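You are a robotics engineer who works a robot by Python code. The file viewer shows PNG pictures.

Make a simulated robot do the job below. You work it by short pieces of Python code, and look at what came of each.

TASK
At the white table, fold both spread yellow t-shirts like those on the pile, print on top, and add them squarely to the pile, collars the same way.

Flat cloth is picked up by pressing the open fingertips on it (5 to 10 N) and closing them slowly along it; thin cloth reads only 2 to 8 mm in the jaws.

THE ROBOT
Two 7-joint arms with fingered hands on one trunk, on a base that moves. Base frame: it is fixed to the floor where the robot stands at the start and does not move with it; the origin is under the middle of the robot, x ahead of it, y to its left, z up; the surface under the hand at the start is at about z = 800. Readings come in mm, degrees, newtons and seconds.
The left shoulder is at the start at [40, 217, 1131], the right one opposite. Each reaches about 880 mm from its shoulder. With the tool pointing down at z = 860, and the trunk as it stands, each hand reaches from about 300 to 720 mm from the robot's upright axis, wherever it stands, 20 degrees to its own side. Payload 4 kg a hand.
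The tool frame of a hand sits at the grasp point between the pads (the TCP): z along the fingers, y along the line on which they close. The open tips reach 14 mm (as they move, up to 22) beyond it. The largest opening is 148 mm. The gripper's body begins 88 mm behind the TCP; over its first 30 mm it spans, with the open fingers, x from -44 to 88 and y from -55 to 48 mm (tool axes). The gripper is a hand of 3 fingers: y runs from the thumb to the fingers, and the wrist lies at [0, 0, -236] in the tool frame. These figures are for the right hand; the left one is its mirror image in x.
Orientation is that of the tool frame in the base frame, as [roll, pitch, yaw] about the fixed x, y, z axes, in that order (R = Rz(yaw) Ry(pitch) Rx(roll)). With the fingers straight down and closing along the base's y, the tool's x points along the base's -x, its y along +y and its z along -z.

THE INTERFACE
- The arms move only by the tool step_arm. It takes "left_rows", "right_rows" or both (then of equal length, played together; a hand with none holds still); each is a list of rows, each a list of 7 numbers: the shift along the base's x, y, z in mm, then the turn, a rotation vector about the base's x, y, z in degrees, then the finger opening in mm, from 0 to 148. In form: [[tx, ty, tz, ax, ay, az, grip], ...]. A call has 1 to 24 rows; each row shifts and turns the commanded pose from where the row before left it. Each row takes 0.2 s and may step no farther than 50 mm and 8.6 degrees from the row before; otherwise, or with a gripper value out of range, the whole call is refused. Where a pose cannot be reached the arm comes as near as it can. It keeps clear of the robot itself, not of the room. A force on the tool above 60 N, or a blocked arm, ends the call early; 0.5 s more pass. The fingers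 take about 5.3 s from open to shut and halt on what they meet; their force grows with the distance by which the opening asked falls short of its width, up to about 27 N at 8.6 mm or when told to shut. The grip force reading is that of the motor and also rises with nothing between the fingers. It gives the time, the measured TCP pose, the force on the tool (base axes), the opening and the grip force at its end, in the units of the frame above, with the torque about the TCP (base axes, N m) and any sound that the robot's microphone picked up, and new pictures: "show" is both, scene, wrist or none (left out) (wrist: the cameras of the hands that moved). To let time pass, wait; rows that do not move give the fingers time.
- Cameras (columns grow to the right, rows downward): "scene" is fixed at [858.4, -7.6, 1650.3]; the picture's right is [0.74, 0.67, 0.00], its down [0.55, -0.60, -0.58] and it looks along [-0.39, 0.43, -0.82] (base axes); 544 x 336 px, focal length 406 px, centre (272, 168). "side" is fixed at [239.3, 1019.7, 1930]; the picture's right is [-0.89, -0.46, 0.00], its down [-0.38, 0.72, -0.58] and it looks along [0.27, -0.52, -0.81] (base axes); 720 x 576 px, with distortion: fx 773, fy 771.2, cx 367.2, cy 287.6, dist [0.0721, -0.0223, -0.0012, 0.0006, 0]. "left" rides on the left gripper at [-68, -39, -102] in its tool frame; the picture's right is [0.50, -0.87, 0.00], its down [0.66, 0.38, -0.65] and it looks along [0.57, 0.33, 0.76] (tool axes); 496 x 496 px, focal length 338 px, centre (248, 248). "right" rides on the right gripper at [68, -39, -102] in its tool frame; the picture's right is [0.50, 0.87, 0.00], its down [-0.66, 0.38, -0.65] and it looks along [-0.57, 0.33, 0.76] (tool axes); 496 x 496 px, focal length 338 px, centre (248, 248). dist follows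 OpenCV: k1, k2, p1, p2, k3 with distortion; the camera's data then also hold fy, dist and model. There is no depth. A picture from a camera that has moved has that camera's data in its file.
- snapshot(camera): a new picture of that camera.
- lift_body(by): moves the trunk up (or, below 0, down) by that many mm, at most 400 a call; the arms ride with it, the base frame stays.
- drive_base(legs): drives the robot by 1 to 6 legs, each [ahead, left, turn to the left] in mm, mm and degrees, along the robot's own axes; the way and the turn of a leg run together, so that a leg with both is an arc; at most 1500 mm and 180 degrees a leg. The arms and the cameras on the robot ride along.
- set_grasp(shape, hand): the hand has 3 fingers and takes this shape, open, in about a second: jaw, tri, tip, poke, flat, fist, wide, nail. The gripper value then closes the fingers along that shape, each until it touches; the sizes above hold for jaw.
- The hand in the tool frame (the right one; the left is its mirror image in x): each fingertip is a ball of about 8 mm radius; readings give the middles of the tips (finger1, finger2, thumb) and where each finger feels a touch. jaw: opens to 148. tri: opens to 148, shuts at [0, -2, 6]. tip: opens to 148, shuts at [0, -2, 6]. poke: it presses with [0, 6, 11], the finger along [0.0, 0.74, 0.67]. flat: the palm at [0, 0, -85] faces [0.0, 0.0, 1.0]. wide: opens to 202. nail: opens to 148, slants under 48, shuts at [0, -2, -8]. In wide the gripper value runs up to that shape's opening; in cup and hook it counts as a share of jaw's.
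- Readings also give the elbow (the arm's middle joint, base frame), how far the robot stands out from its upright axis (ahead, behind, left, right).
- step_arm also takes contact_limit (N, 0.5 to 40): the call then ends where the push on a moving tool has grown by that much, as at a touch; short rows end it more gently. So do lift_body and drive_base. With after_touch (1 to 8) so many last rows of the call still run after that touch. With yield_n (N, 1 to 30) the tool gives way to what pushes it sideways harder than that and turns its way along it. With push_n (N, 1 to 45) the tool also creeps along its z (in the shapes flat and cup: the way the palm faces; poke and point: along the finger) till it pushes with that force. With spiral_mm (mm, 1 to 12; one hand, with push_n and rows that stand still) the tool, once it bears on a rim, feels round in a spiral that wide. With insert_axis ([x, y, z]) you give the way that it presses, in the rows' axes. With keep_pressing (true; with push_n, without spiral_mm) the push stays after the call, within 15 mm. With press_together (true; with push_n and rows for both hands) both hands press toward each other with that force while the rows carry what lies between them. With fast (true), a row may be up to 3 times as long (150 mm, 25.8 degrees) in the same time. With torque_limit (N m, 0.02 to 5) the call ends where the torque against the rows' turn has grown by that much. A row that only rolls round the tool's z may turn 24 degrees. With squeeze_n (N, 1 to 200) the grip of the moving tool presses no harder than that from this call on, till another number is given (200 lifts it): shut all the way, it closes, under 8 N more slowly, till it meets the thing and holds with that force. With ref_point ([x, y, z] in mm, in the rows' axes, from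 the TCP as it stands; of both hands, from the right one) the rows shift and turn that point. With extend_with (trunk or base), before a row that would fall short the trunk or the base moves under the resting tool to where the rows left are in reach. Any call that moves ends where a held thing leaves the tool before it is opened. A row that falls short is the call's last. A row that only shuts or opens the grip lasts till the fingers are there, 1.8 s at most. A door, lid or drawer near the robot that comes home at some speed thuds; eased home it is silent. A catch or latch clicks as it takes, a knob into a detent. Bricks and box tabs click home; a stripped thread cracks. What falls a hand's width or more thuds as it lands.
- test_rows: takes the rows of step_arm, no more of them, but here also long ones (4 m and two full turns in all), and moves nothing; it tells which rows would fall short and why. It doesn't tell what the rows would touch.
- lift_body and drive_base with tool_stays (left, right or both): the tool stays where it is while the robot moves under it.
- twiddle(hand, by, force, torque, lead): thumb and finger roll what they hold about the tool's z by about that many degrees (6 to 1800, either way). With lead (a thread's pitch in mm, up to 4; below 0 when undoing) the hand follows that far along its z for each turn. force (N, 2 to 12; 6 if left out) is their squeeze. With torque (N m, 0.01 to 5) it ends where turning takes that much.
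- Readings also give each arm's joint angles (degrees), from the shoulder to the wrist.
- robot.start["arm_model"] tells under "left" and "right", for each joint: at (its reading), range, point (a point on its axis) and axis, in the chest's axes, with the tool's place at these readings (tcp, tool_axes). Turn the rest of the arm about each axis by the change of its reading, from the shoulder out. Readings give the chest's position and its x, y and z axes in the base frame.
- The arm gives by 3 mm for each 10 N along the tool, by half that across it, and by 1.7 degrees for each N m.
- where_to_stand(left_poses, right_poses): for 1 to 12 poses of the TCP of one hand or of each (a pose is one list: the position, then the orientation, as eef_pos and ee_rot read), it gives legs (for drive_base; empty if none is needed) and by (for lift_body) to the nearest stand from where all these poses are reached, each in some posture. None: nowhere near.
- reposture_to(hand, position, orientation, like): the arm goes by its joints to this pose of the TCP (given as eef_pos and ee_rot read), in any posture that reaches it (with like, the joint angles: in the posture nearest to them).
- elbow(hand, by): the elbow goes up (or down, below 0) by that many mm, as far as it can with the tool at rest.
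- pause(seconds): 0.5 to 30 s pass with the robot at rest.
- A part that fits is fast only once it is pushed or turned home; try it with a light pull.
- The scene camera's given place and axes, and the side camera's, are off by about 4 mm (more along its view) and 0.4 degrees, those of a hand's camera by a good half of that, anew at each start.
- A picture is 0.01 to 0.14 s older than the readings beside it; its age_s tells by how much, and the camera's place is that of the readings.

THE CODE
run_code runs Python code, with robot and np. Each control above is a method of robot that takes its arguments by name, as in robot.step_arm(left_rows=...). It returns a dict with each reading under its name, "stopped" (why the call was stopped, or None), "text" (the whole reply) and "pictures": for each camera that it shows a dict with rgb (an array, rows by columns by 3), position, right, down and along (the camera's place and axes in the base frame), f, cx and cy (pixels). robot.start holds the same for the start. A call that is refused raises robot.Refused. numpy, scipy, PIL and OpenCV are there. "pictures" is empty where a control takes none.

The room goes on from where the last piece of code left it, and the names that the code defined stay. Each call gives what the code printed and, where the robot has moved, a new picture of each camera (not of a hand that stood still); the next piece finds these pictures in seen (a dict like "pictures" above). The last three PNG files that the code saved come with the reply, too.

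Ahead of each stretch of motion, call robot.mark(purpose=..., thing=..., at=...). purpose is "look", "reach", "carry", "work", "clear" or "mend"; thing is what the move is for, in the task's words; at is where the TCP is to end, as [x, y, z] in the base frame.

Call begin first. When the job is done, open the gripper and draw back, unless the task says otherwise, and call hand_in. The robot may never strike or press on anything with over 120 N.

Request:
begin()

```text
The code runs in /workdir/runs/start0.
time_s: 0.0
left_eef_pos: [322.2, 473.3, 1037.1]
left_ee_rot: [179.9, 0.2, 180.0]
left_contact_force: [0.0, 0.0, 0.0]
left_wrist_torque: [0.0, 0.0, 0.0]
left_width: 147.9
left_grasp_force: 0.1
left_shape: jaw
left_fingertips: [[-70.7, 41.5, 5.5], [70.6, 41.6, 5.4], [0.1, -82.5, 6.3]]
left_joint angles: [150.4, 85.3, -125.1, 115.2, -131.6, 143.2, -115.2]
left_elbow: [82.0, 579.0, 1170.0]
right_eef_pos: [446.4, 78.1, 1023.2]
right_ee_rot: [180.0, 0.0, -179.9]
right_contact_force: [0.0, 0.0, 0.0]
right_wrist_torque: [0.0, 0.0, 0.0]
right_width: 147.9
right_grasp_force: 0.0
right_shape: jaw
right_fingertips: [[70.0, 40.7, 6.6], [-70.6, 40.2, 6.5], [-0.2, -81.9, 6.0]]
right_joint angles: [104.4, 1.8, -85.1, 86.5, 143.7, -118.0, 35.8]
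right_elbow: [394.0, -198.0, 1225.0]
trunk travel left (down, up): [-302.0, 204.0]
robot x, y, heading: [-4.0, -2.0, -0.1]
stands out: [530.0, 280.0, 650.0, 280.0]
chest position: [4.2, 2.7, 1130.4]
chest axes: [[1.0, 0.0, -0.0037], [0.0, 1.0, -0.0024], [0.0037, 0.0024, 1.0]]
at 0 s; pictures: scene, right, left, side
```

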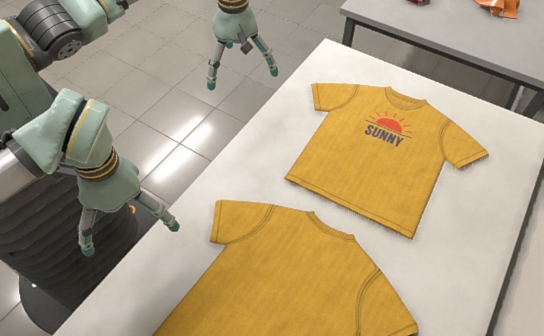

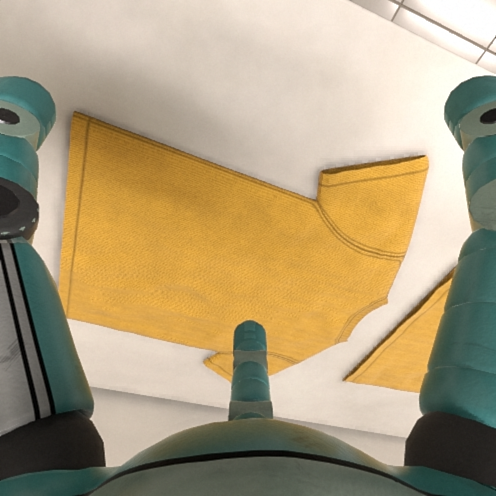

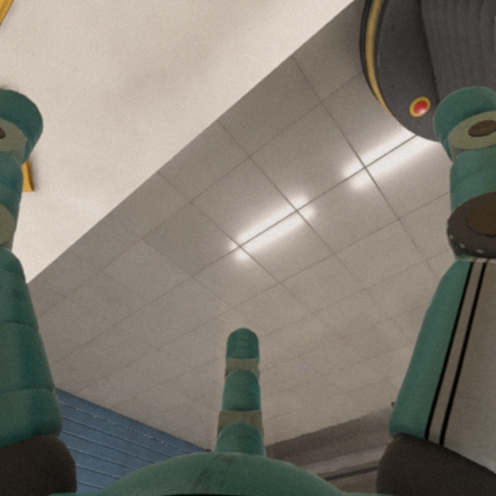

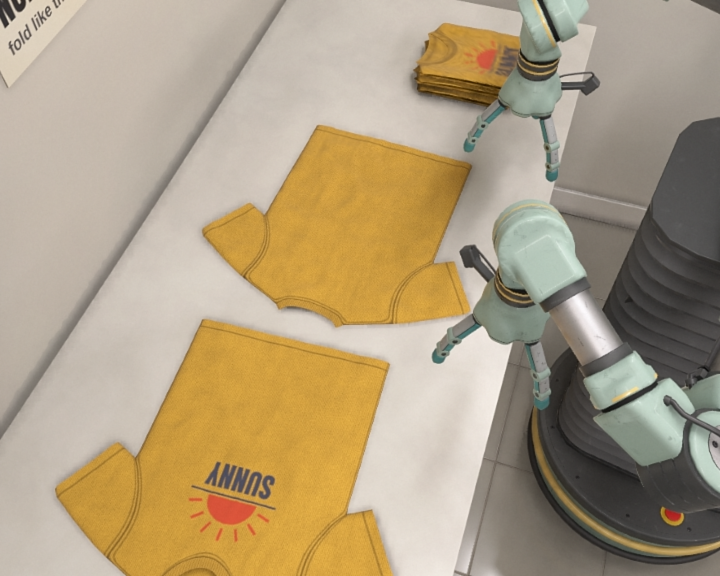

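```python
import numpy as np, cv2
from PIL import Image
print(robot.start.keys())
for k,v in robot.start['pictures'].items():
    print(k, {kk:(vv if kk!='rgb' else vv.shape) for kk,vv in v.items()})
print(robot.start['arm_model'])
print([m for m in dir(robot) if not m.startswith('_')])
```

```text
dict_keys(['stopped', 'text', 'time_s', 'left_eef_pos', 'left_ee_rot', 'left_contact_force', 'left_wrist_torque', 'left_width', 'left_grasp_force', 'left_shape', 'left_fingertips', 'left_joint angles', 'left_elbow', 'right_eef_pos', 'right_ee_rot', 'right_contact_force', 'right_wrist_torque', 'right_width', 'right_grasp_force', 'right_shape', 'right_fingertips', 'right_joint angles', 'right_elbow', 'trunk travel left (down, up)', 'robot x, y, heading', 'stands out', 'chest position', 'chest axes', 'pictures', 'arm_model'])
scene {'position': array([ 858.4,   -7.6, 1650.3]), 'right': array([0.7391, 0.6736, 0.    ]), 'down': array([ 0.5492, -0.6025, -0.5791]), 'along': array([-0.3901,  0.428 , -0.8153]), 'f': 406.0, 'cx': 272.0, 'cy': 168.0, 'age_s': 0.026, 'rgb': (336, 544, 3)}
right {'position': array([ 378.3,   38.7, 1124.6]), 'right': array([-0.5003,  0.8658,  0.0024]), 'down': array([0.6556, 0.377 , 0.6542]), 'along': array([ 0.5655,  0.3289, -0.7563]), 'f': 338.5, 'cx': 248.0, 'cy': 248.0, 'age_s': 0.027, 'rgb': (496, 496, 3)}
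left {'position': array([ 390.4,  434. , 1139.5]), 'right': array([-0.5002, -0.8659, -0.0046]), 'down': array([-0.6571,  0.3762,  0.6533]), 'along': array([-0.5639,  0.3298, -0.7572]), 'f': 338.5, 'cx': 248.0, 'cy': 248.0, 'age_s': 0.025, 'rgb': (496, 496, 3)}
side {'position': array([ 239.3, 1019.7, 1930. ]), 'right': array([-0.8861, -0.4634,  0.    ]), 'down': array([-0.3768,  0.7205, -0.5821]), 'along': array([ 0.2698, -0.5158, -0.8131]), 'f': 773.0, 'cx': 367.2, 'cy': 287.6, 'fy': 771.2, 'dist': array([ 0.0721, -0.0223, -0.0012,  0.0006,  0.    ]), 'model': 'radial', 'age_s': 0.034, 'rgb': (576, 720, 3)}
{'left': {'at': [150.43, 85.28, -125.11, 115.25, -131.57, 143.17, -115.17], 'range': [[-66.0, 170.0], [-23.0, 147.0], [-147.0, 147.0], [2.0, 144.0], [-164.0, 164.0], [-164.0, 164.0], [-172.0, 172.0]], 'point': [[35.8, 143.7, 1.3], [35.8, 213.8, 1.5], [40.2, 323.0, 9.6], [77.6, 575.7, 41.4], [161.2, 558.7, 80.5], [311.9, 466.7, 147.7], [312.5, 467.1, 92.7]], 'axis': [[0.0, -1.0, -0.0024], [-0.8715, -0.0012, 0.4903], [-0.0403, -0.9964, -0.074], [0.4319, 0.0495, -0.9006], [-0.7978, 0.4868, -0.3558], [-0.3745, 0.7801, 0.5012], [-0.0114, -0.0067, 0.9999]], 'slides': [False, False, False, False, False, False, False], 'tcp': [314.6, 468.3, -87.9], 'tool_axes': [[-0.9999, -0.0006, -0.0114], [-0.0007, 1.0, 0.0067], [0.0114, 0.0067, -0.9999]]}, 'right': {'at': [104.41, 1.77, -85.09, 86.5, 143.72, -118.05, 35.82], 'range': [[-66.0, 170.0], [-23.0, 147.0], [-147.0, 147.0], [2.0, 144.0], [-164.0, 164.0], [-164.0, 164.0], [-172.0, 172.0]], 'point': [[35.8, -149.1, 0.6], [35.8, -219.3, 0.4], [141.8, -222.7, 28.1], [389.3, -200.9, 95.3], [424.3, -115.5, 112.4], [437.0, 71.9, 132.8], [437.4, 72.2, 77.8]], 'axis': [[0.0, -1.0, -0.0024], [0.2524, 0.0023, -0.9676], [0.9672, -0.0315, 0.2522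], [-0.254, -0.088, 0.9632], [0.0673, 0.9918, 0.1083], [0.7054, 0.5102, -0.492], [0.0076, 0.0054, -1.0]], 'slides': [False, False, False, False, False, False, False], 'tcp': [438.8, 73.2, -102.8], 'tool_axes': [[-1.0, -0.001, -0.0076], [-0.001, 1.0, 0.0054], [0.0076, 0.0054, -1.0]]}}
['Refused', 'start']
at 0 s; pictures: none, as the robot has not moved
```

```python
def proj(cam, P):
    P=np.asarray(P,float); d=P-cam['position']
    x=d@cam['right']; y=d@cam['down']; z=d@cam['along']
    x=x/z; y=y/z
    if 'dist' in cam and cam['dist'] is not None:
        k1,k2,p1,p2,k3=cam['dist']; r2=x*x+y*y
        rad=1+k1*r2+k2*r2**2+k3*r2**3
        x,y=x*rad+2*p1*x*y+p2*(r2+2*x*x), y*rad+p1*(r2+2*y*y)+2*p2*x*y
    return np.stack([cam['cx']+cam['f']*x, cam['cy']+cam.get('fy',cam['f'])*y],-1), z
def ray(cam,u,v):
    x=(u-cam['cx'])/cam['f']; y=(v-cam['cy'])/cam.get('fy',cam['f'])
    if 'dist' in cam and cam['dist'] is not None:
        K=np.array([[cam['f'],0,cam['cx']],[0,cam.get('fy',cam['f']),cam['cy']],[0,0,1]])
        x,y=cv2.undistortPoints(np.array([[[u,v]]],float),K,np.array(cam['dist'],float))[0,0]
    d=x*cam['right']+y*cam['down']+cam['along']
    return d/np.linalg.norm(d)
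def back(cam,u,v,z=800):
    d=ray(cam,u,v); t=(z-cam['position'][2])/d[2]
    return cam['position']+t*d
def tri(obs):
    A=np.zeros((3,3));b=np.zeros(3)
    for cam,u,v in obs:
        d=ray(cam,u,v); M=np.eye(3)-np.outer(d,d); A+=M; b+=M@cam['position']
    p=np.linalg.solve(A,b)
    return p,[float(np.linalg.norm(np.cross(p-c['position'],ray(c,u,v)))) for c,u,v in obs]
def ortho(cam,xr=(250,1100),yr=(-900,1000),z=800,s=0.6,grid=100):
    # picture: up = +x, left = +y
    H=int((xr[1]-xr[0])*s); W=int((yr[1]-yr[0])*s)
    X=xr[1]-(np.arange(H)+.5)/s; Y=yr[1]-(np.arange(W)+.5)/s
    YY,XX=np.meshgrid(Y,X)
    uv,zz=proj(cam,np.stack([XX,YY,np.full_like(XX,z)],-1))
    uv[zz<=0]=-10
    im=cv2.remap(np.ascontiguousarray(cam['rgb']),(uv[...,0]-.5).astype(np.float32),(uv[...,1]-.5).astype(np.float32),cv2.INTER_CUBIC)
    if grid:
        ov=im.copy()
        for x in np.arange(np.ceil(xr[0]/grid)*grid,xr[1],grid):
            r=int((xr[1]-x)*s); cv2.line(ov,(0,r),(W,r),(0,0,255),1)
        for y in np.arange(np.ceil(yr[0]/grid)*grid,yr[1],grid):
            c=int((yr[1]-y)*s); cv2.line(ov,(c,0),(c,H),(0,0,255),1)
        im=cv2.addWeighted(ov,.3,im,.7,0)
        for x in np.arange(np.ceil(xr[0]/grid)*grid,xr[1],grid):
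            r=int((xr[1]-x)*s); cv2.putText(im,str(int(x)),(2,r-2),0,.4,(255,0,0),1)
        for y in np.arange(np.ceil(yr[0]/grid)*grid,yr[1],grid):
            c=int((yr[1]-y)*s); cv2.putText(im,str(int(y)),(c+2,12),0,.4,(255,0,0),1)
    return im
def save(im,n): Image.fromarray(im).save(n)
P0=robot.start['pictures']
save(ortho(P0['side']),'o_side.png'); save(ortho(P0['scene']),'o_scene.png')
save(cv2.resize(P0['side']['rgb'][0:150,390:610],None,fx=5,fy=5,interpolation=cv2.INTER_CUBIC),'pile.png')
```

```text
at 0 s; pictures: o_side.png, o_scene.png, pile.png
```

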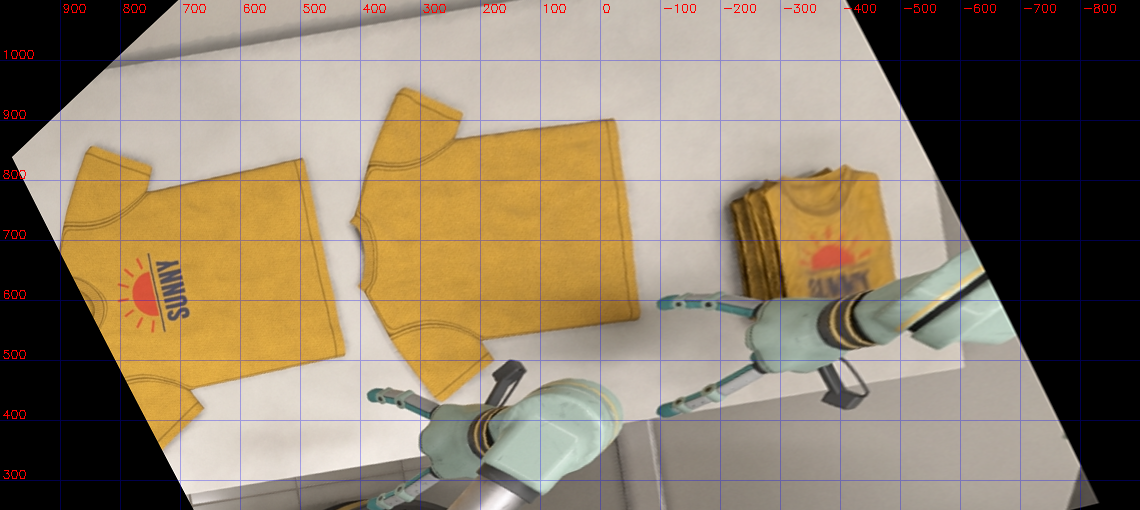

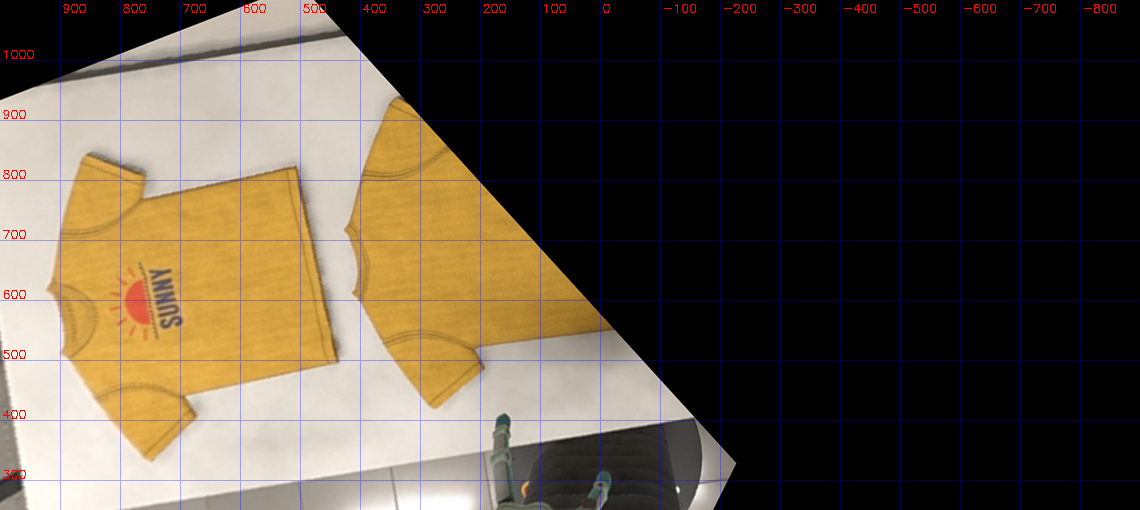

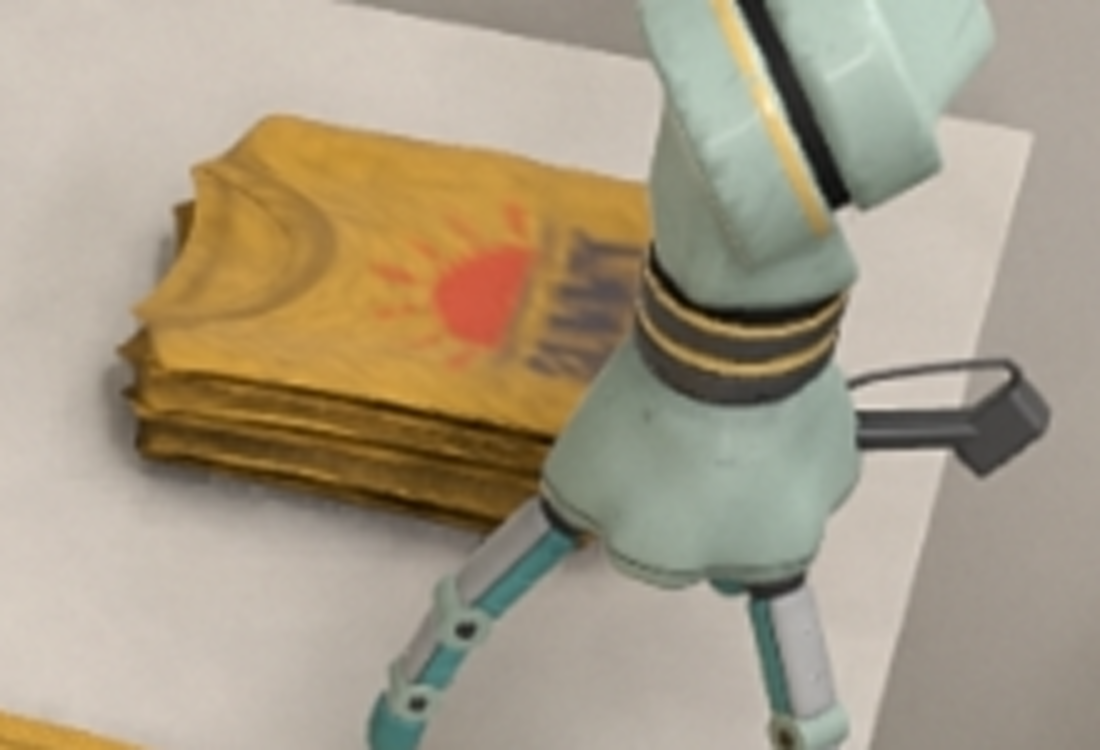

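```python
def crop(cam,u0,v0,u1,v1,k=4,grid=20):
    im=cv2.resize(np.ascontiguousarray(cam['rgb'][v0:v1,u0:u1]),None,fx=k,fy=k,interpolation=cv2.INTER_CUBIC)
    if grid:
        for u in range((u0//grid+1)*grid,u1,grid):
            cv2.line(im,(int((u-u0)*k),0),(int((u-u0)*k),8),(255,0,0),1); cv2.putText(im,str(u),(int((u-u0)*k)+2,18),0,.4,(255,0,0),1)
        for v in range((v0//grid+1)*grid,v1,grid):
            cv2.line(im,(0,int((v-v0)*k)),(8,int((v-v0)*k)),(255,0,0),1); cv2.putText(im,str(v),(10,int((v-v0)*k)+4),0,.4,(255,0,0),1)
    return im
def ymask(rgb):
    h=cv2.cvtColor(np.ascontiguousarray(rgb),cv2.COLOR_RGB2HSV)
    return ((h[...,0]>12)&(h[...,0]<30)&(h[...,1]>130)&(h[...,2]>70)).astype(np.uint8)
for n in ['scene','side','right']:
    m=ymask(P0[n]['rgb'])
    cs,_=cv2.findContours(m,cv2.RETR_EXTERNAL,cv2.CHAIN_APPROX_NONE)
    for c in cs:
        if cv2.contourArea(c)>1500:
            print(n,cv2.contourArea(c),cv2.approxPolyDP(c,2.5,True)[:,0].tolist())
save(crop(P0['side'],0,0,140,120,6),'sign.png')
```

```text
scene 22790.0 [[153, 335], [409, 335], [417, 328], [394, 290], [352, 235], [326, 226], [313, 212], [267, 204], [218, 201], [211, 241], [226, 246]]
scene 17278.0 [[286, 178], [411, 238], [443, 161], [446, 159], [459, 168], [487, 154], [425, 101], [403, 96], [390, 88], [314, 84], [315, 108], [329, 113]]
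side 58648.0 [[56, 488], [58, 498], [87, 536], [126, 575], [391, 575], [371, 511], [346, 513], [388, 364], [203, 320], [138, 455], [134, 458], [116, 443]]
side 34760.5 [[203, 229], [206, 238], [221, 255], [278, 307], [296, 305], [312, 309], [331, 319], [336, 326], [414, 321], [459, 314], [469, 309], [454, 264], [432, 262], [470, 168], [465, 162], [318, 126], [265, 215], [247, 204]]
side 5518.0 [[430, 33], [425, 54], [415, 69], [420, 85], [418, 90], [466, 101], [461, 97], [488, 103], [497, 96], [492, 94], [498, 89], [493, 87], [500, 87], [505, 76], [497, 75], [494, 70], [505, 46], [519, 47], [518, 38], [443, 24]]
right 4929.0 [[453, 269], [344, 379], [420, 390]]
right 61191.5 [[74, 112], [58, 293], [68, 317], [212, 348], [218, 352], [204, 363], [229, 380], [233, 368], [232, 331], [245, 319], [254, 319], [266, 329], [269, 374], [344, 340], [363, 315], [386, 302], [387, 290], [405, 251], [427, 168], [425, 156], [324, 170], [320, 174], [317, 198], [313, 200]]
at 0 s; pictures: sign.png
```

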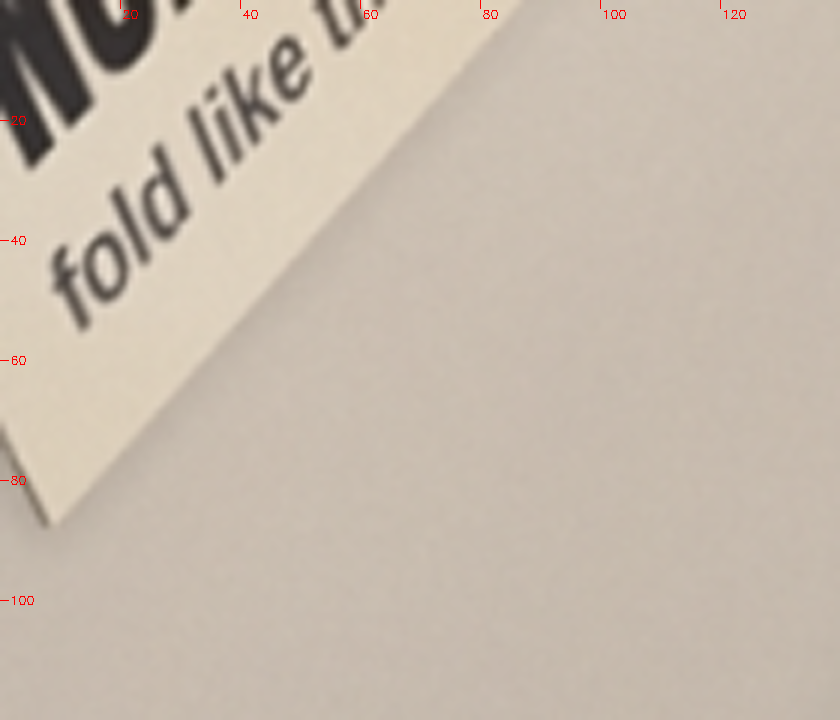

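```python
sc,sd,rc=P0['scene'],P0['side'],P0['right']
pts={'B hem near':[(sc,285.5,178.5),(sd,389.5,364)],
'B hem far':[(sc,412.5,239),(sd,203,319.5),(rc,343.5,380)],
'B sleeve far tip':[(sc,488,154.5),(sd,55.5,489)],
'A sleeve near top':[(sc,217.5,200.5),(sd,470,313),(rc,427,156)],
'A hem near':[(sd,471,165),(rc,74,111)],
'A hem far':[(sd,318,125.5),(rc,60,318)],
'A armpit near':[(sc,226.5,246),(sd,432.5,262.5),(rc,316,201)],
'A collar near':[(sc,313.5,212),(sd,338,326.5),(rc,387,303)],
'A sleeve far':[(sc,418.5,329),(sd,202.5,231)],
}
for k,o in pts.items():
    p,e=tri(o); print(k,p.round(1),np.round(e,1),[back(c,u,v,803).round(0)[:2] for c,u,v in o])
```

```text
B hem near [504.4 431.6 812.2] [0.7 0.7] [array([500., 436.]), array([507., 427.])]
B hem far [824.1 503.3 805.6] [1.4 8.2 7.7] [array([823., 506.]), array([834., 498.]), array([815., 501.])]
B sleeve far tip [846.  848.5 808.7] [4.5 4.5] [array([842., 851.]), array([854., 849.])]
A sleeve near top [423.7 273.7 807.6] [1.7 4.  4. ] [array([420., 277.]), array([429., 270.]), array([421., 275.])]
A hem near [558.5 -47.4 811.1] [8.6 8.6] [array([569., -62.]), array([554., -46.])]
A hem far [889.   -4.1 808.4] [8.4 8.4] [array([899., -19.]), array([884.,   0.])]
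A armpit near [524.9 206.8 809.7] [0.5 6.7 6.9] [array([522., 209.]), array([533., 199.]), array([520., 210.])]
A collar near [613.2 406.3 806.6] [0.8 5.1 5.2] [array([612., 409.]), array([620., 402.]), array([609., 408.])]
A sleeve far [937.  339.3 816.5] [3.8 3.8] [array([935., 343.]), array([949., 332.])]
at 0 s; pictures: none, as the robot has not moved
```

```python
save(crop(sd,500,100,720,576,2),'rob_side.png')
save(crop(sc,0,60,220,336,4),'rob_scene.png')
# table edges
for nm,c,pp in [('scene',sc,[(326,38.5),(54,335),(544,115),(492,335)]),('side',sd,[(595.5,26),(454,575),(285,0),(0,437),(548,215)])]:
    print(nm,[back(c,u,v,802).round(0).tolist() for u,v in pp])
for L,R in [([900,315,815,180,0,180],[860,20,815,180,0,180]),([860,315,815,180,0,180],[820,20,815,180,0,180]),([800,315,815,180,0,180],[780,20,815,180,0,180]),([1000,315,815,180,0,180],[960,20,815,180,0,180])]:
    try:
        r=robot.where_to_stand(left_poses=[L],right_poses=[R]); print(L,R,r['text'])
    except Exception as e: print(e)
```

```text
scene [[230.0, 947.0, 802.0], [407.0, -154.0, 802.0], [897.0, 1091.0, 802.0], [1049.0, 431.0, 802.0]]
side [[491.0, -606.0, 802.0], [275.0, 689.0, 802.0], [1186.0, -361.0, 802.0], [987.0, 823.0, 802.0], [386.0, -8.0, 802.0]]
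[900, 315, 815, 180, 0, 180] [860, 20, 815, 180, 0, 180] legs: None
by: None
[860, 315, 815, 180, 0, 180] [820, 20, 815, 180, 0, 180] legs: [[225.0, 75.0, 0.0]]
by: -200.0
[800, 315, 815, 180, 0, 180] [780, 20, 815, 180, 0, 180] legs: [[225.0, 75.0, 0.0]]
by: -200.0
[1000, 315, 815, 180, 0, 180] [960, 20, 815, 180, 0, 180] legs: None
by: None
at 0 s; pictures: scene, side, rob_side.png, rob_scene.png
```

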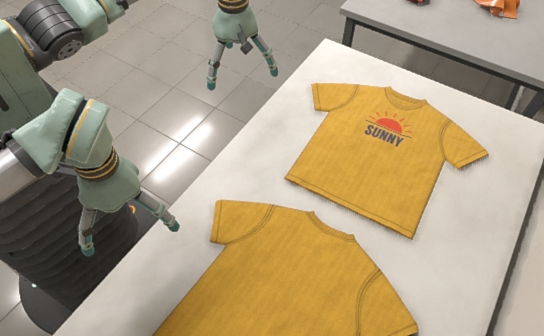

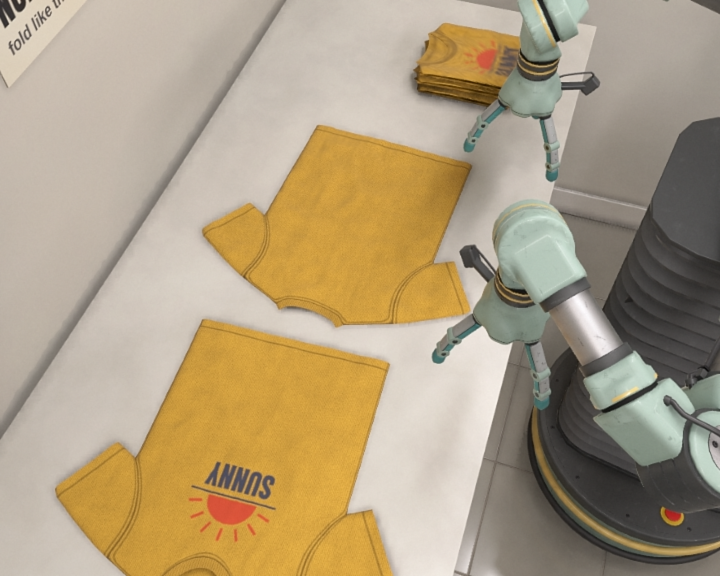

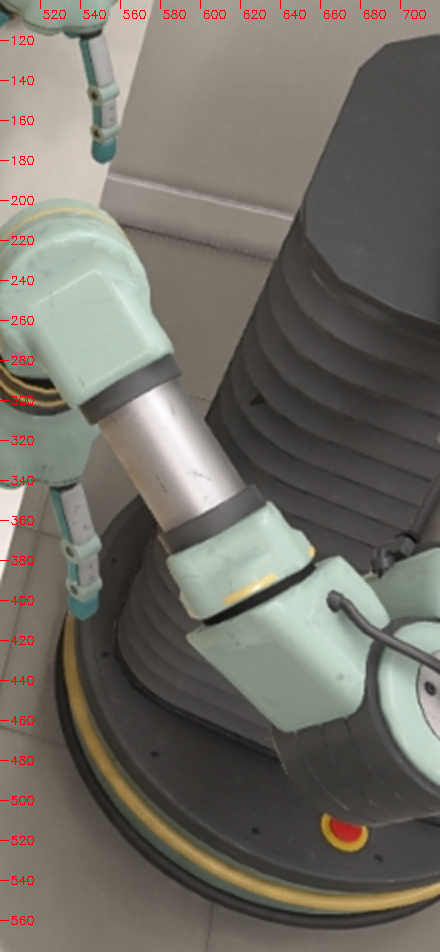

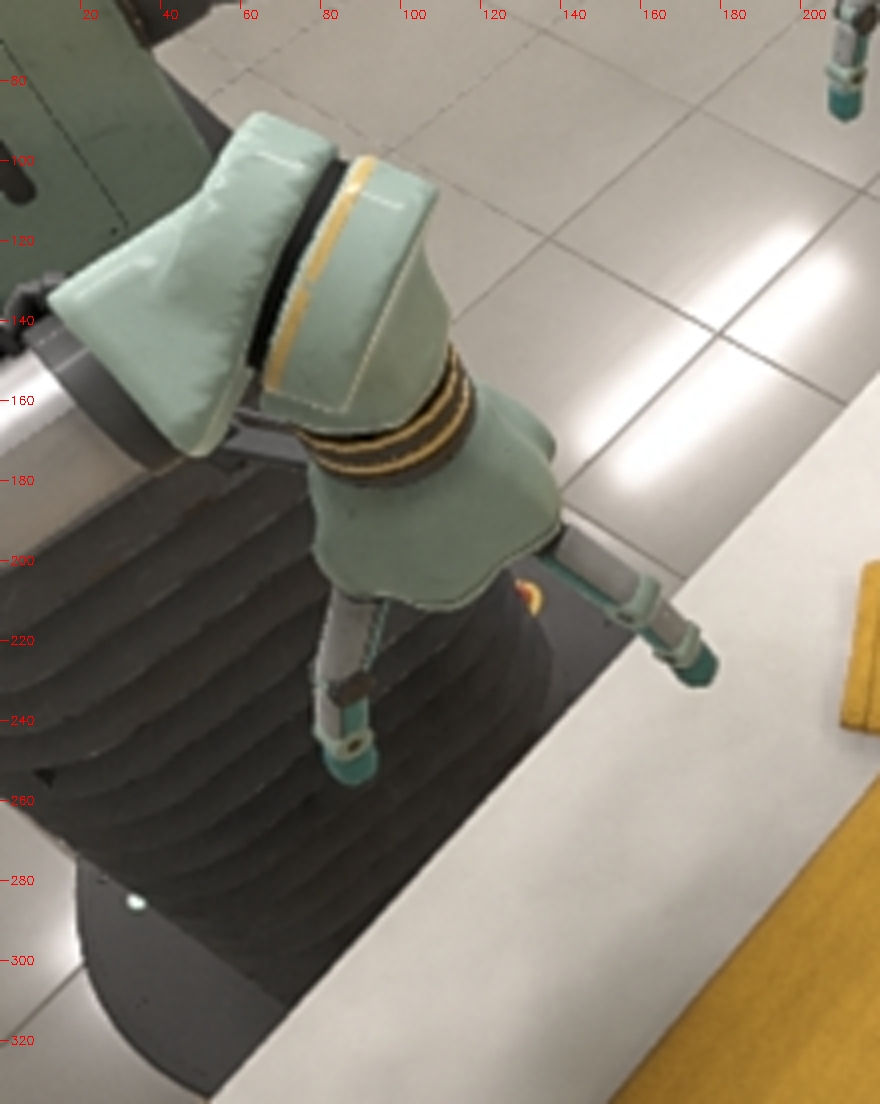

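```python
print(tri([(sd,628,300),(sc,11,253)]))
print('estop',tri([(sd,672,516),(sc,131,209)]))
for z in (700,800,900):
    print(z,[back(sd,u,v,z).round(0).tolist() for u,v in [(706,118),(693,122),(679,135),(652,203),(652,222),(676,245),(719,260),(603,308)]])
for z in (200,250,300):
    print(z,[back(sd,u,v,z).round(0).tolist() for u,v in [(560,400),(558,420),(570,442),(620,468)]],[back(sc,u,v,z).round(0).tolist() for u,v in [(71,312),(137,225),(125,203)]])
S=robot.start
def T(hand,p,rv=(0,0,0)):
    d=np.array(p)-np.array(S[hand+'_eef_pos'])
    r=robot.test_rows(**{hand+'_rows':[[*d,*rv,50]]}); return r['text']
for x in (600,640,660,680,700):
    print(x,T('left',[x,220,815]),'|',T('right',[x,-220,815]))
```

```text
(array([141.61720131, -88.77540765, 655.56914447]), [81.53652630192968, 81.5365263019298])
estop (array([-71.15526009, 202.34769451, 275.63265352]), [0.7328899700804682, 0.7328899700803251])
700 [[184.0, -539.0, 700.0], [207.0, -513.0, 700.0], [223.0, -458.0, 700.0], [219.0, -231.0, 700.0], [205.0, -180.0, 700.0], [146.0, -142.0, 700.0], [62.0, -142.0, 700.0], [227.0, 74.0, 700.0]]
800 [[189.0, -413.0, 800.0], [209.0, -389.0, 800.0], [225.0, -338.0, 800.0], [221.0, -130.0, 800.0], [207.0, -82.0, 800.0], [153.0, -47.0, 800.0], [76.0, -48.0, 800.0], [228.0, 151.0, 800.0]]
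900 [[193.0, -286.0, 900.0], [212.0, -264.0, 900.0], [226.0, -218.0, 900.0], [222.0, -28.0, 900.0], [210.0, 15.0, 900.0], [161.0, 47.0, 900.0], [91.0, 47.0, 900.0], [229.0, 228.0, 900.0]]
200 [[231.0, 5.0, 200.0], [217.0, 60.0, 200.0], [173.0, 101.0, 200.0], [49.0, 109.0, 200.0]] [[61.0, -177.0, 200.0], [-45.0, 186.0, 200.0], [-165.0, 214.0, 200.0]]
250 [[231.0, 35.0, 250.0], [217.0, 87.0, 250.0], [174.0, 128.0, 250.0], [55.0, 136.0, 250.0]] [[88.0, -171.0, 250.0], [-14.0, 179.0, 250.0], [-129.0, 206.0, 250.0]]
300 [[231.0, 64.0, 300.0], [218.0, 115.0, 300.0], [176.0, 154.0, 300.0], [60.0, 162.0, 300.0]] [[116.0, -165.0, 300.0], [17.0, 172.0, 300.0], [-94.0, 199.0, 300.0]]
600 every row is in reach
left fingertips at the last pose, as now bent (base frame): [[670.0, 260.0, 811.0], [528.0, 260.0, 810.0], [599.0, 137.0, 810.0]] | every row is in reach
right fingertips at the last pose, as now bent (base frame): [[528.0, -180.0, 810.0], [670.0, -180.0, 810.0], [599.0, -303.0, 810.0]]
640 every row is in reach
left fingertips at the last pose, as now bent (base frame): [[710.0, 260.0, 811.0], [568.0, 260.0, 810.0], [639.0, 137.0, 810.0]] | every row is in reach
right fingertips at the last pose, as now bent (base frame): [[568.0, -180.0, 810.0], [710.0, -180.0, 810.0], [639.0, -303.0, 810.0]]
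660 every row is in reach
left fingertips at the last pose, as now bent (base frame): [[730.0, 260.0, 811.0], [588.0, 260.0, 810.0], [659.0, 137.0, 810.0]] | every row is in reach
right fingertips at the last pose, as now bent (base frame): [[588.0, -180.0, 810.0], [730.0, -180.0, 810.0], [659.0, -303.0, 810.0]]
680 every row is in reach
left fingertips at the last pose, as now bent (base frame): [[750.0, 260.0, 811.0], [608.0, 260.0, 810.0], [679.0, 137.0, 810.0]] | every row is in reach
right fingertips at the last pose, as now bent (base frame): [[608.0, -180.0, 810.0], [750.0, -180.0, 810.0], [679.0, -303.0, 810.0]]
700 left hand would fall short: row 1 (row 1: the arm is stretched; short by 20.0 mm and 0.0 degrees; no clear posture reaches the last pose from here; it does with the base 100.0 mm ahead and 0.0 to the left; it does with the tool turned by [21.0, -21.0, 0.0] degrees about the base axes; with extend_with the robot looks for a place from which the rows are in reach)
left fingertips at the last pose, as now bent (base frame): [[770.0, 260.0, 811.0], [628.0, 260.0, 810.0], [699.0, 137.0, 810.0]] | right hand would fall short: row 1 (row 1: the arm is stretched; short by 25.0 mm and 0.0 degrees; no clear posture reaches the last pose from here; it does with the base 100.0 mm ahead and 0.0 to the left; it does with the tool turned by [21.0, -21.0, 0.0] degrees about the base axes; with extend_with the robot looks for a place from which the rows are in reach)
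right fingertips at the last pose, as now bent (base frame): [[628.0, -180.0, 810.0], [770.0, -180.0, 810.0], [699.0, -303.0, 810.0]]
at 0 s; pictures: scene, side
```

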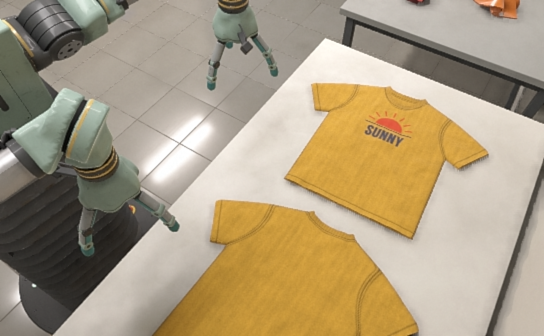

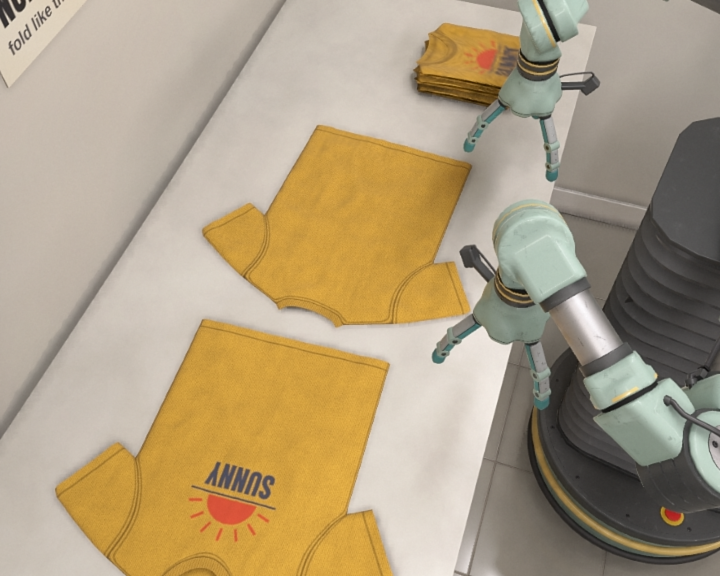

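```python
for x in (690,710,730,750,770,790,810,830,850,870,890):
    r=robot.where_to_stand(left_poses=[[x,220,815,180,0,180]],right_poses=[[x,-220,815,180,0,180]])
    r2=robot.where_to_stand(left_poses=[[x,220,815,180,0,180]])
    print(x,r['text'].replace('\n',' '),'| left only',r2['text'].replace('\n',' '))
```

```text
690 legs: [[150.0, -75.0, 0.0]] by: 0.0 | left only legs: [[150.0, -75.0, 0.0]] by: 0.0
710 legs: [[150.0, 0.0, 0.0]] by: -100.0 | left only legs: [[150.0, 0.0, 0.0]] by: -100.0
730 legs: [[225.0, 0.0, 0.0]] by: -200.0 | left only legs: [[150.0, -75.0, 0.0], [0.0, 0.0, -15.0]] by: -100.0
750 legs: [[225.0, 0.0, 0.0]] by: -200.0 | left only legs: [[150.0, -75.0, 0.0], [0.0, 0.0, -15.0]] by: -100.0
770 legs: [[225.0, 0.0, 0.0]] by: -200.0 | left only legs: [[225.0, 0.0, 0.0]] by: -200.0
790 legs: [[225.0, 0.0, 0.0]] by: -200.0 | left only legs: [[150.0, -75.0, 0.0], [0.0, 0.0, -30.0]] by: -100.0
810 legs: [[225.0, 0.0, 0.0]] by: -200.0 | left only legs: [[225.0, -75.0, 0.0], [0.0, 0.0, -15.0]] by: -200.0
830 legs: [[225.0, 0.0, 0.0]] by: -200.0 | left only legs: [[225.0, -75.0, 0.0], [0.0, 0.0, -15.0]] by: -200.0
850 legs: [[225.0, 0.0, 0.0]] by: -200.0 | left only legs: [[150.0, 0.0, 0.0], [0.0, 0.0, -60.0]] by: -100.0
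870 legs: None by: None | left only legs: [[150.0, 75.0, 0.0], [0.0, 0.0, -60.0]] by: -100.0
890 legs: None by: None | left only legs: [[150.0, 75.0, 0.0], [0.0, 0.0, -60.0]] by: -100.0
at 0 s; pictures: scene, side
```

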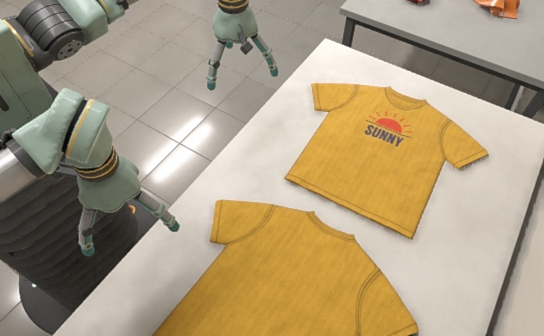

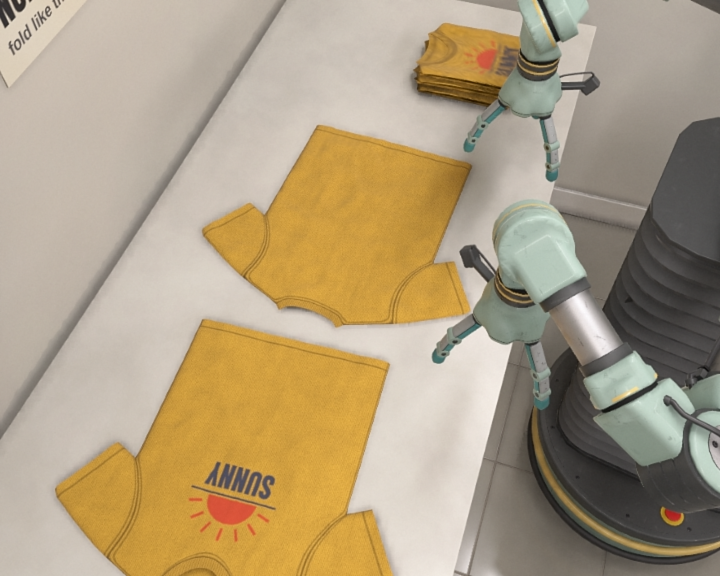

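```python
def W(L=None,R=None):
    kw={}
    if L: kw['left_poses']=L
    if R: kw['right_poses']=R
    return robot.where_to_stand(**kw)['text'].replace('\n',' ')
for x,y,z in [(500,900,815),(600,700,815),(700,700,815),(750,700,815),(-900,0,815),(750,0,1000),(800,0,1000),(850,0,1000),(750,0,1100),(800,0,1100),(750,0,900),(800,0,900)]:
    print(x,y,z,W([[x,y+220,z,180,0,180]],[[x,y-220,z,180,0,180]]))
im=sd['rgb'].copy(); im2=sc['rgb'].copy()
for z,col in [(280,(255,0,0)),(600,(0,255,0)),(800,(0,0,255)),(1000,(255,0,255))]:
    box=np.array([[225,165,z],[225,-165,z],[-100,-165,z],[-100,165,z]],float)
    for I,c in ((im,sd),(im2,sc)):
        uv,_=proj(c,box); cv2.polylines(I,[uv.round().astype(np.int32)],True,col,1)
save(cv2.resize(im[50:,450:],None,fx=2,fy=2),'a.png'); save(cv2.resize(im2[:,:300],None,fx=3,fy=3),'b.png')
```

```text
500 900 815 legs: [[150.0, 525.0, 0.0]] by: -200.0
600 700 815 legs: [[150.0, 450.0, 0.0]] by: -200.0
700 700 815 legs: [[150.0, 525.0, 0.0]] by: -200.0
750 700 815 legs: [[150.0, 525.0, 0.0]] by: -200.0
-900 0 815 legs: [[-450.0, 0.0, 0.0]] by: 0.0
750 0 1000 legs: [[150.0, 0.0, 0.0]] by: 100.0
800 0 1000 legs: [[150.0, 0.0, 0.0]] by: 100.0
850 0 1000 legs: None by: None
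750 0 1100 legs: [[150.0, 0.0, 0.0]] by: 200.0
800 0 1100 legs: [[150.0, 0.0, 0.0]] by: 200.0
750 0 900 legs: [[225.0, 0.0, 0.0]] by: -200.0
800 0 900 legs: [[225.0, 0.0, 0.0]] by: -200.0
at 0 s; pictures: scene, side, a.png, b.png
```

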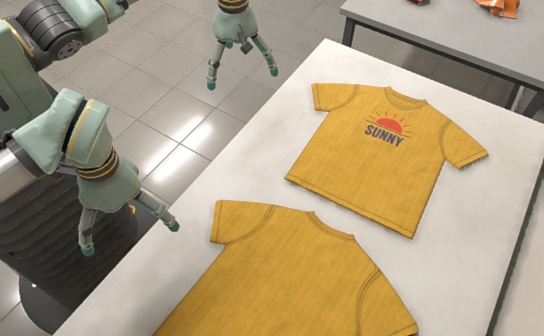

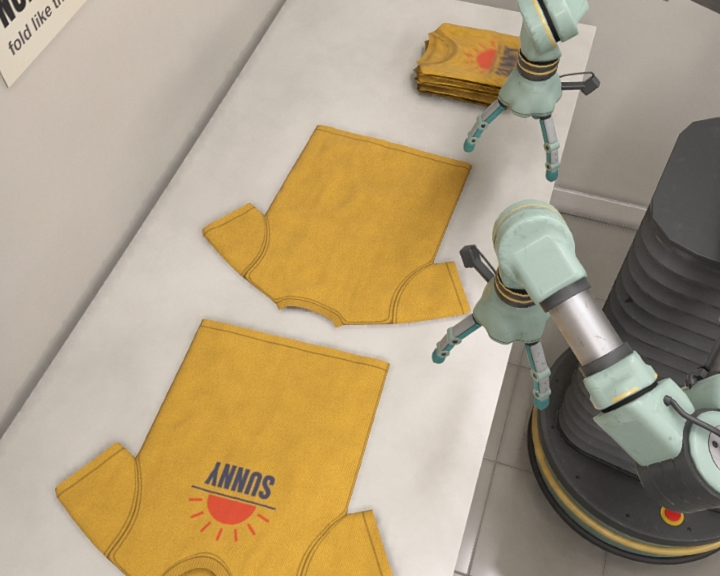

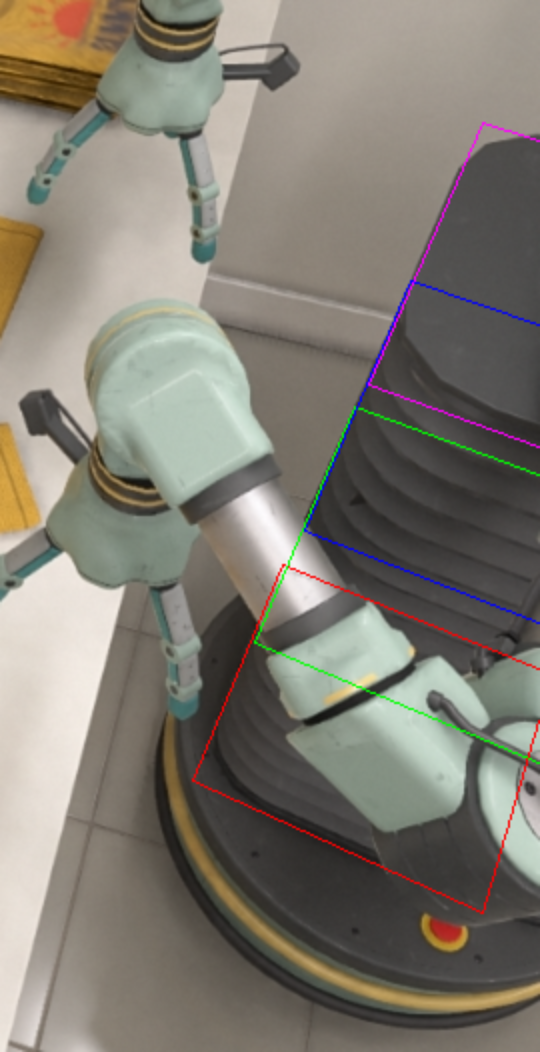

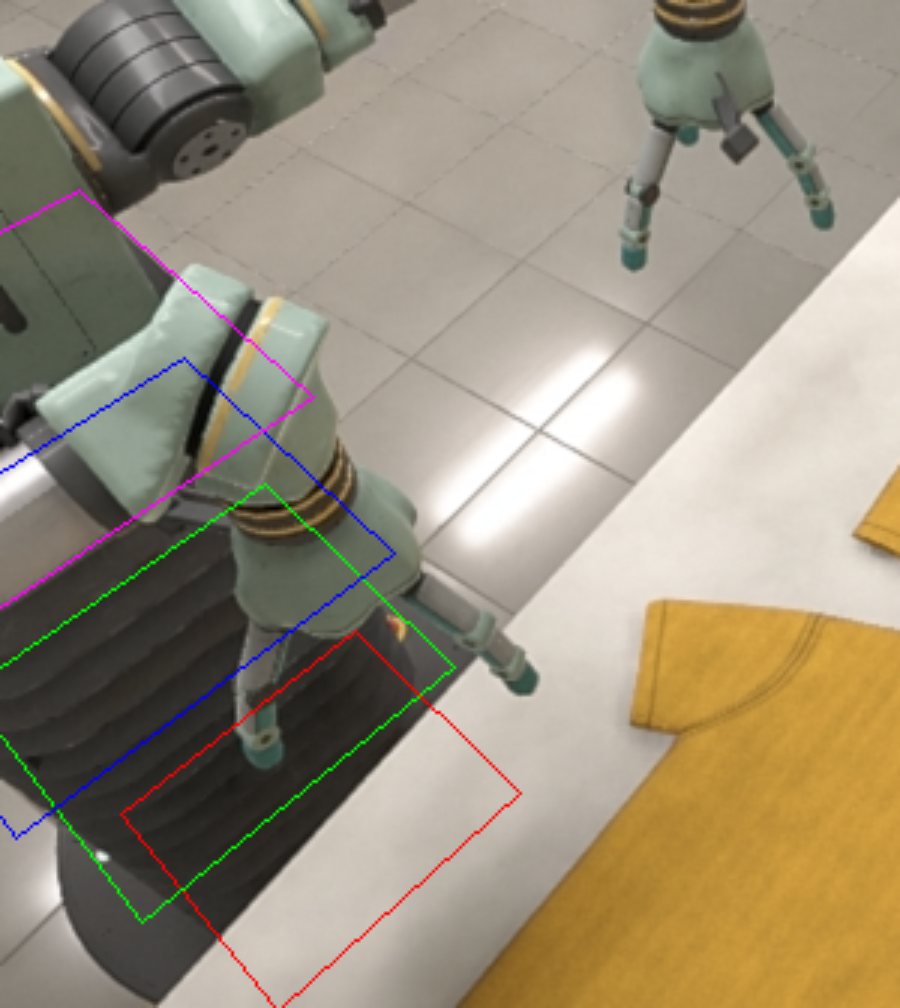

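```python
TH=np.radians(9.2); U=np.array([np.cos(TH),np.sin(TH),0]); V=np.array([-np.sin(TH),np.cos(TH),0]); Z=np.array([0,0,1.])
def B(u,v,z): return u*U+v*V+z*Z
def UV(p): p=np.asarray(p,float); return np.array([p@U,p@V,p[2]])
def orthoT(cam,ur=(300,1050),vr=(-700,900),z=805,s=0.7,grid=50,lab=100):
    H=int((ur[1]-ur[0])*s); W_=int((vr[1]-vr[0])*s)
    X=ur[1]-(np.arange(H)+.5)/s; Y=vr[1]-(np.arange(W_)+.5)/s
    YY,XX=np.meshgrid(Y,X)
    Pw=XX[...,None]*U+YY[...,None]*V+z*Z
    uv,zz=proj(cam,Pw); uv[zz<=0]=-10
    im=cv2.remap(np.ascontiguousarray(cam['rgb']),(uv[...,0]-.5).astype(np.float32),(uv[...,1]-.5).astype(np.float32),cv2.INTER_CUBIC)
    if grid:
        ov=im.copy()
        for x in np.arange(np.ceil(ur[0]/grid)*grid,ur[1],grid):
            r=int((ur[1]-x)*s); cv2.line(ov,(0,r),(W_,r),(0,0,255),1)
        for y in np.arange(np.ceil(vr[0]/grid)*grid,vr[1],grid):
            c=int((vr[1]-y)*s); cv2.line(ov,(c,0),(c,H),(0,0,255),1)
        im=cv2.addWeighted(ov,.22,im,.78,0)
        for x in np.arange(np.ceil(ur[0]/lab)*lab,ur[1],lab):
            r=int((ur[1]-x)*s); cv2.putText(im,str(int(x)),(2,r-2),0,.42,(255,0,0),1)
        for y in np.arange(np.ceil(vr[0]/lab)*lab,vr[1],lab):
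            c=int((vr[1]-y)*s); cv2.putText(im,str(int(y)),(c+2,12),0,.42,(255,0,0),1)
    return im
save(crop(rc,290,130,450,360,5),'a.png')
save(orthoT(rc,(400,1020),(-200,360),805,1.6,lab=50),'b.png')
save(orthoT(sd,(400,1020),(-200,360),805,1.6,lab=50),'c.png')
```

```text
at 0 s; pictures: a.png, b.png, c.png
```

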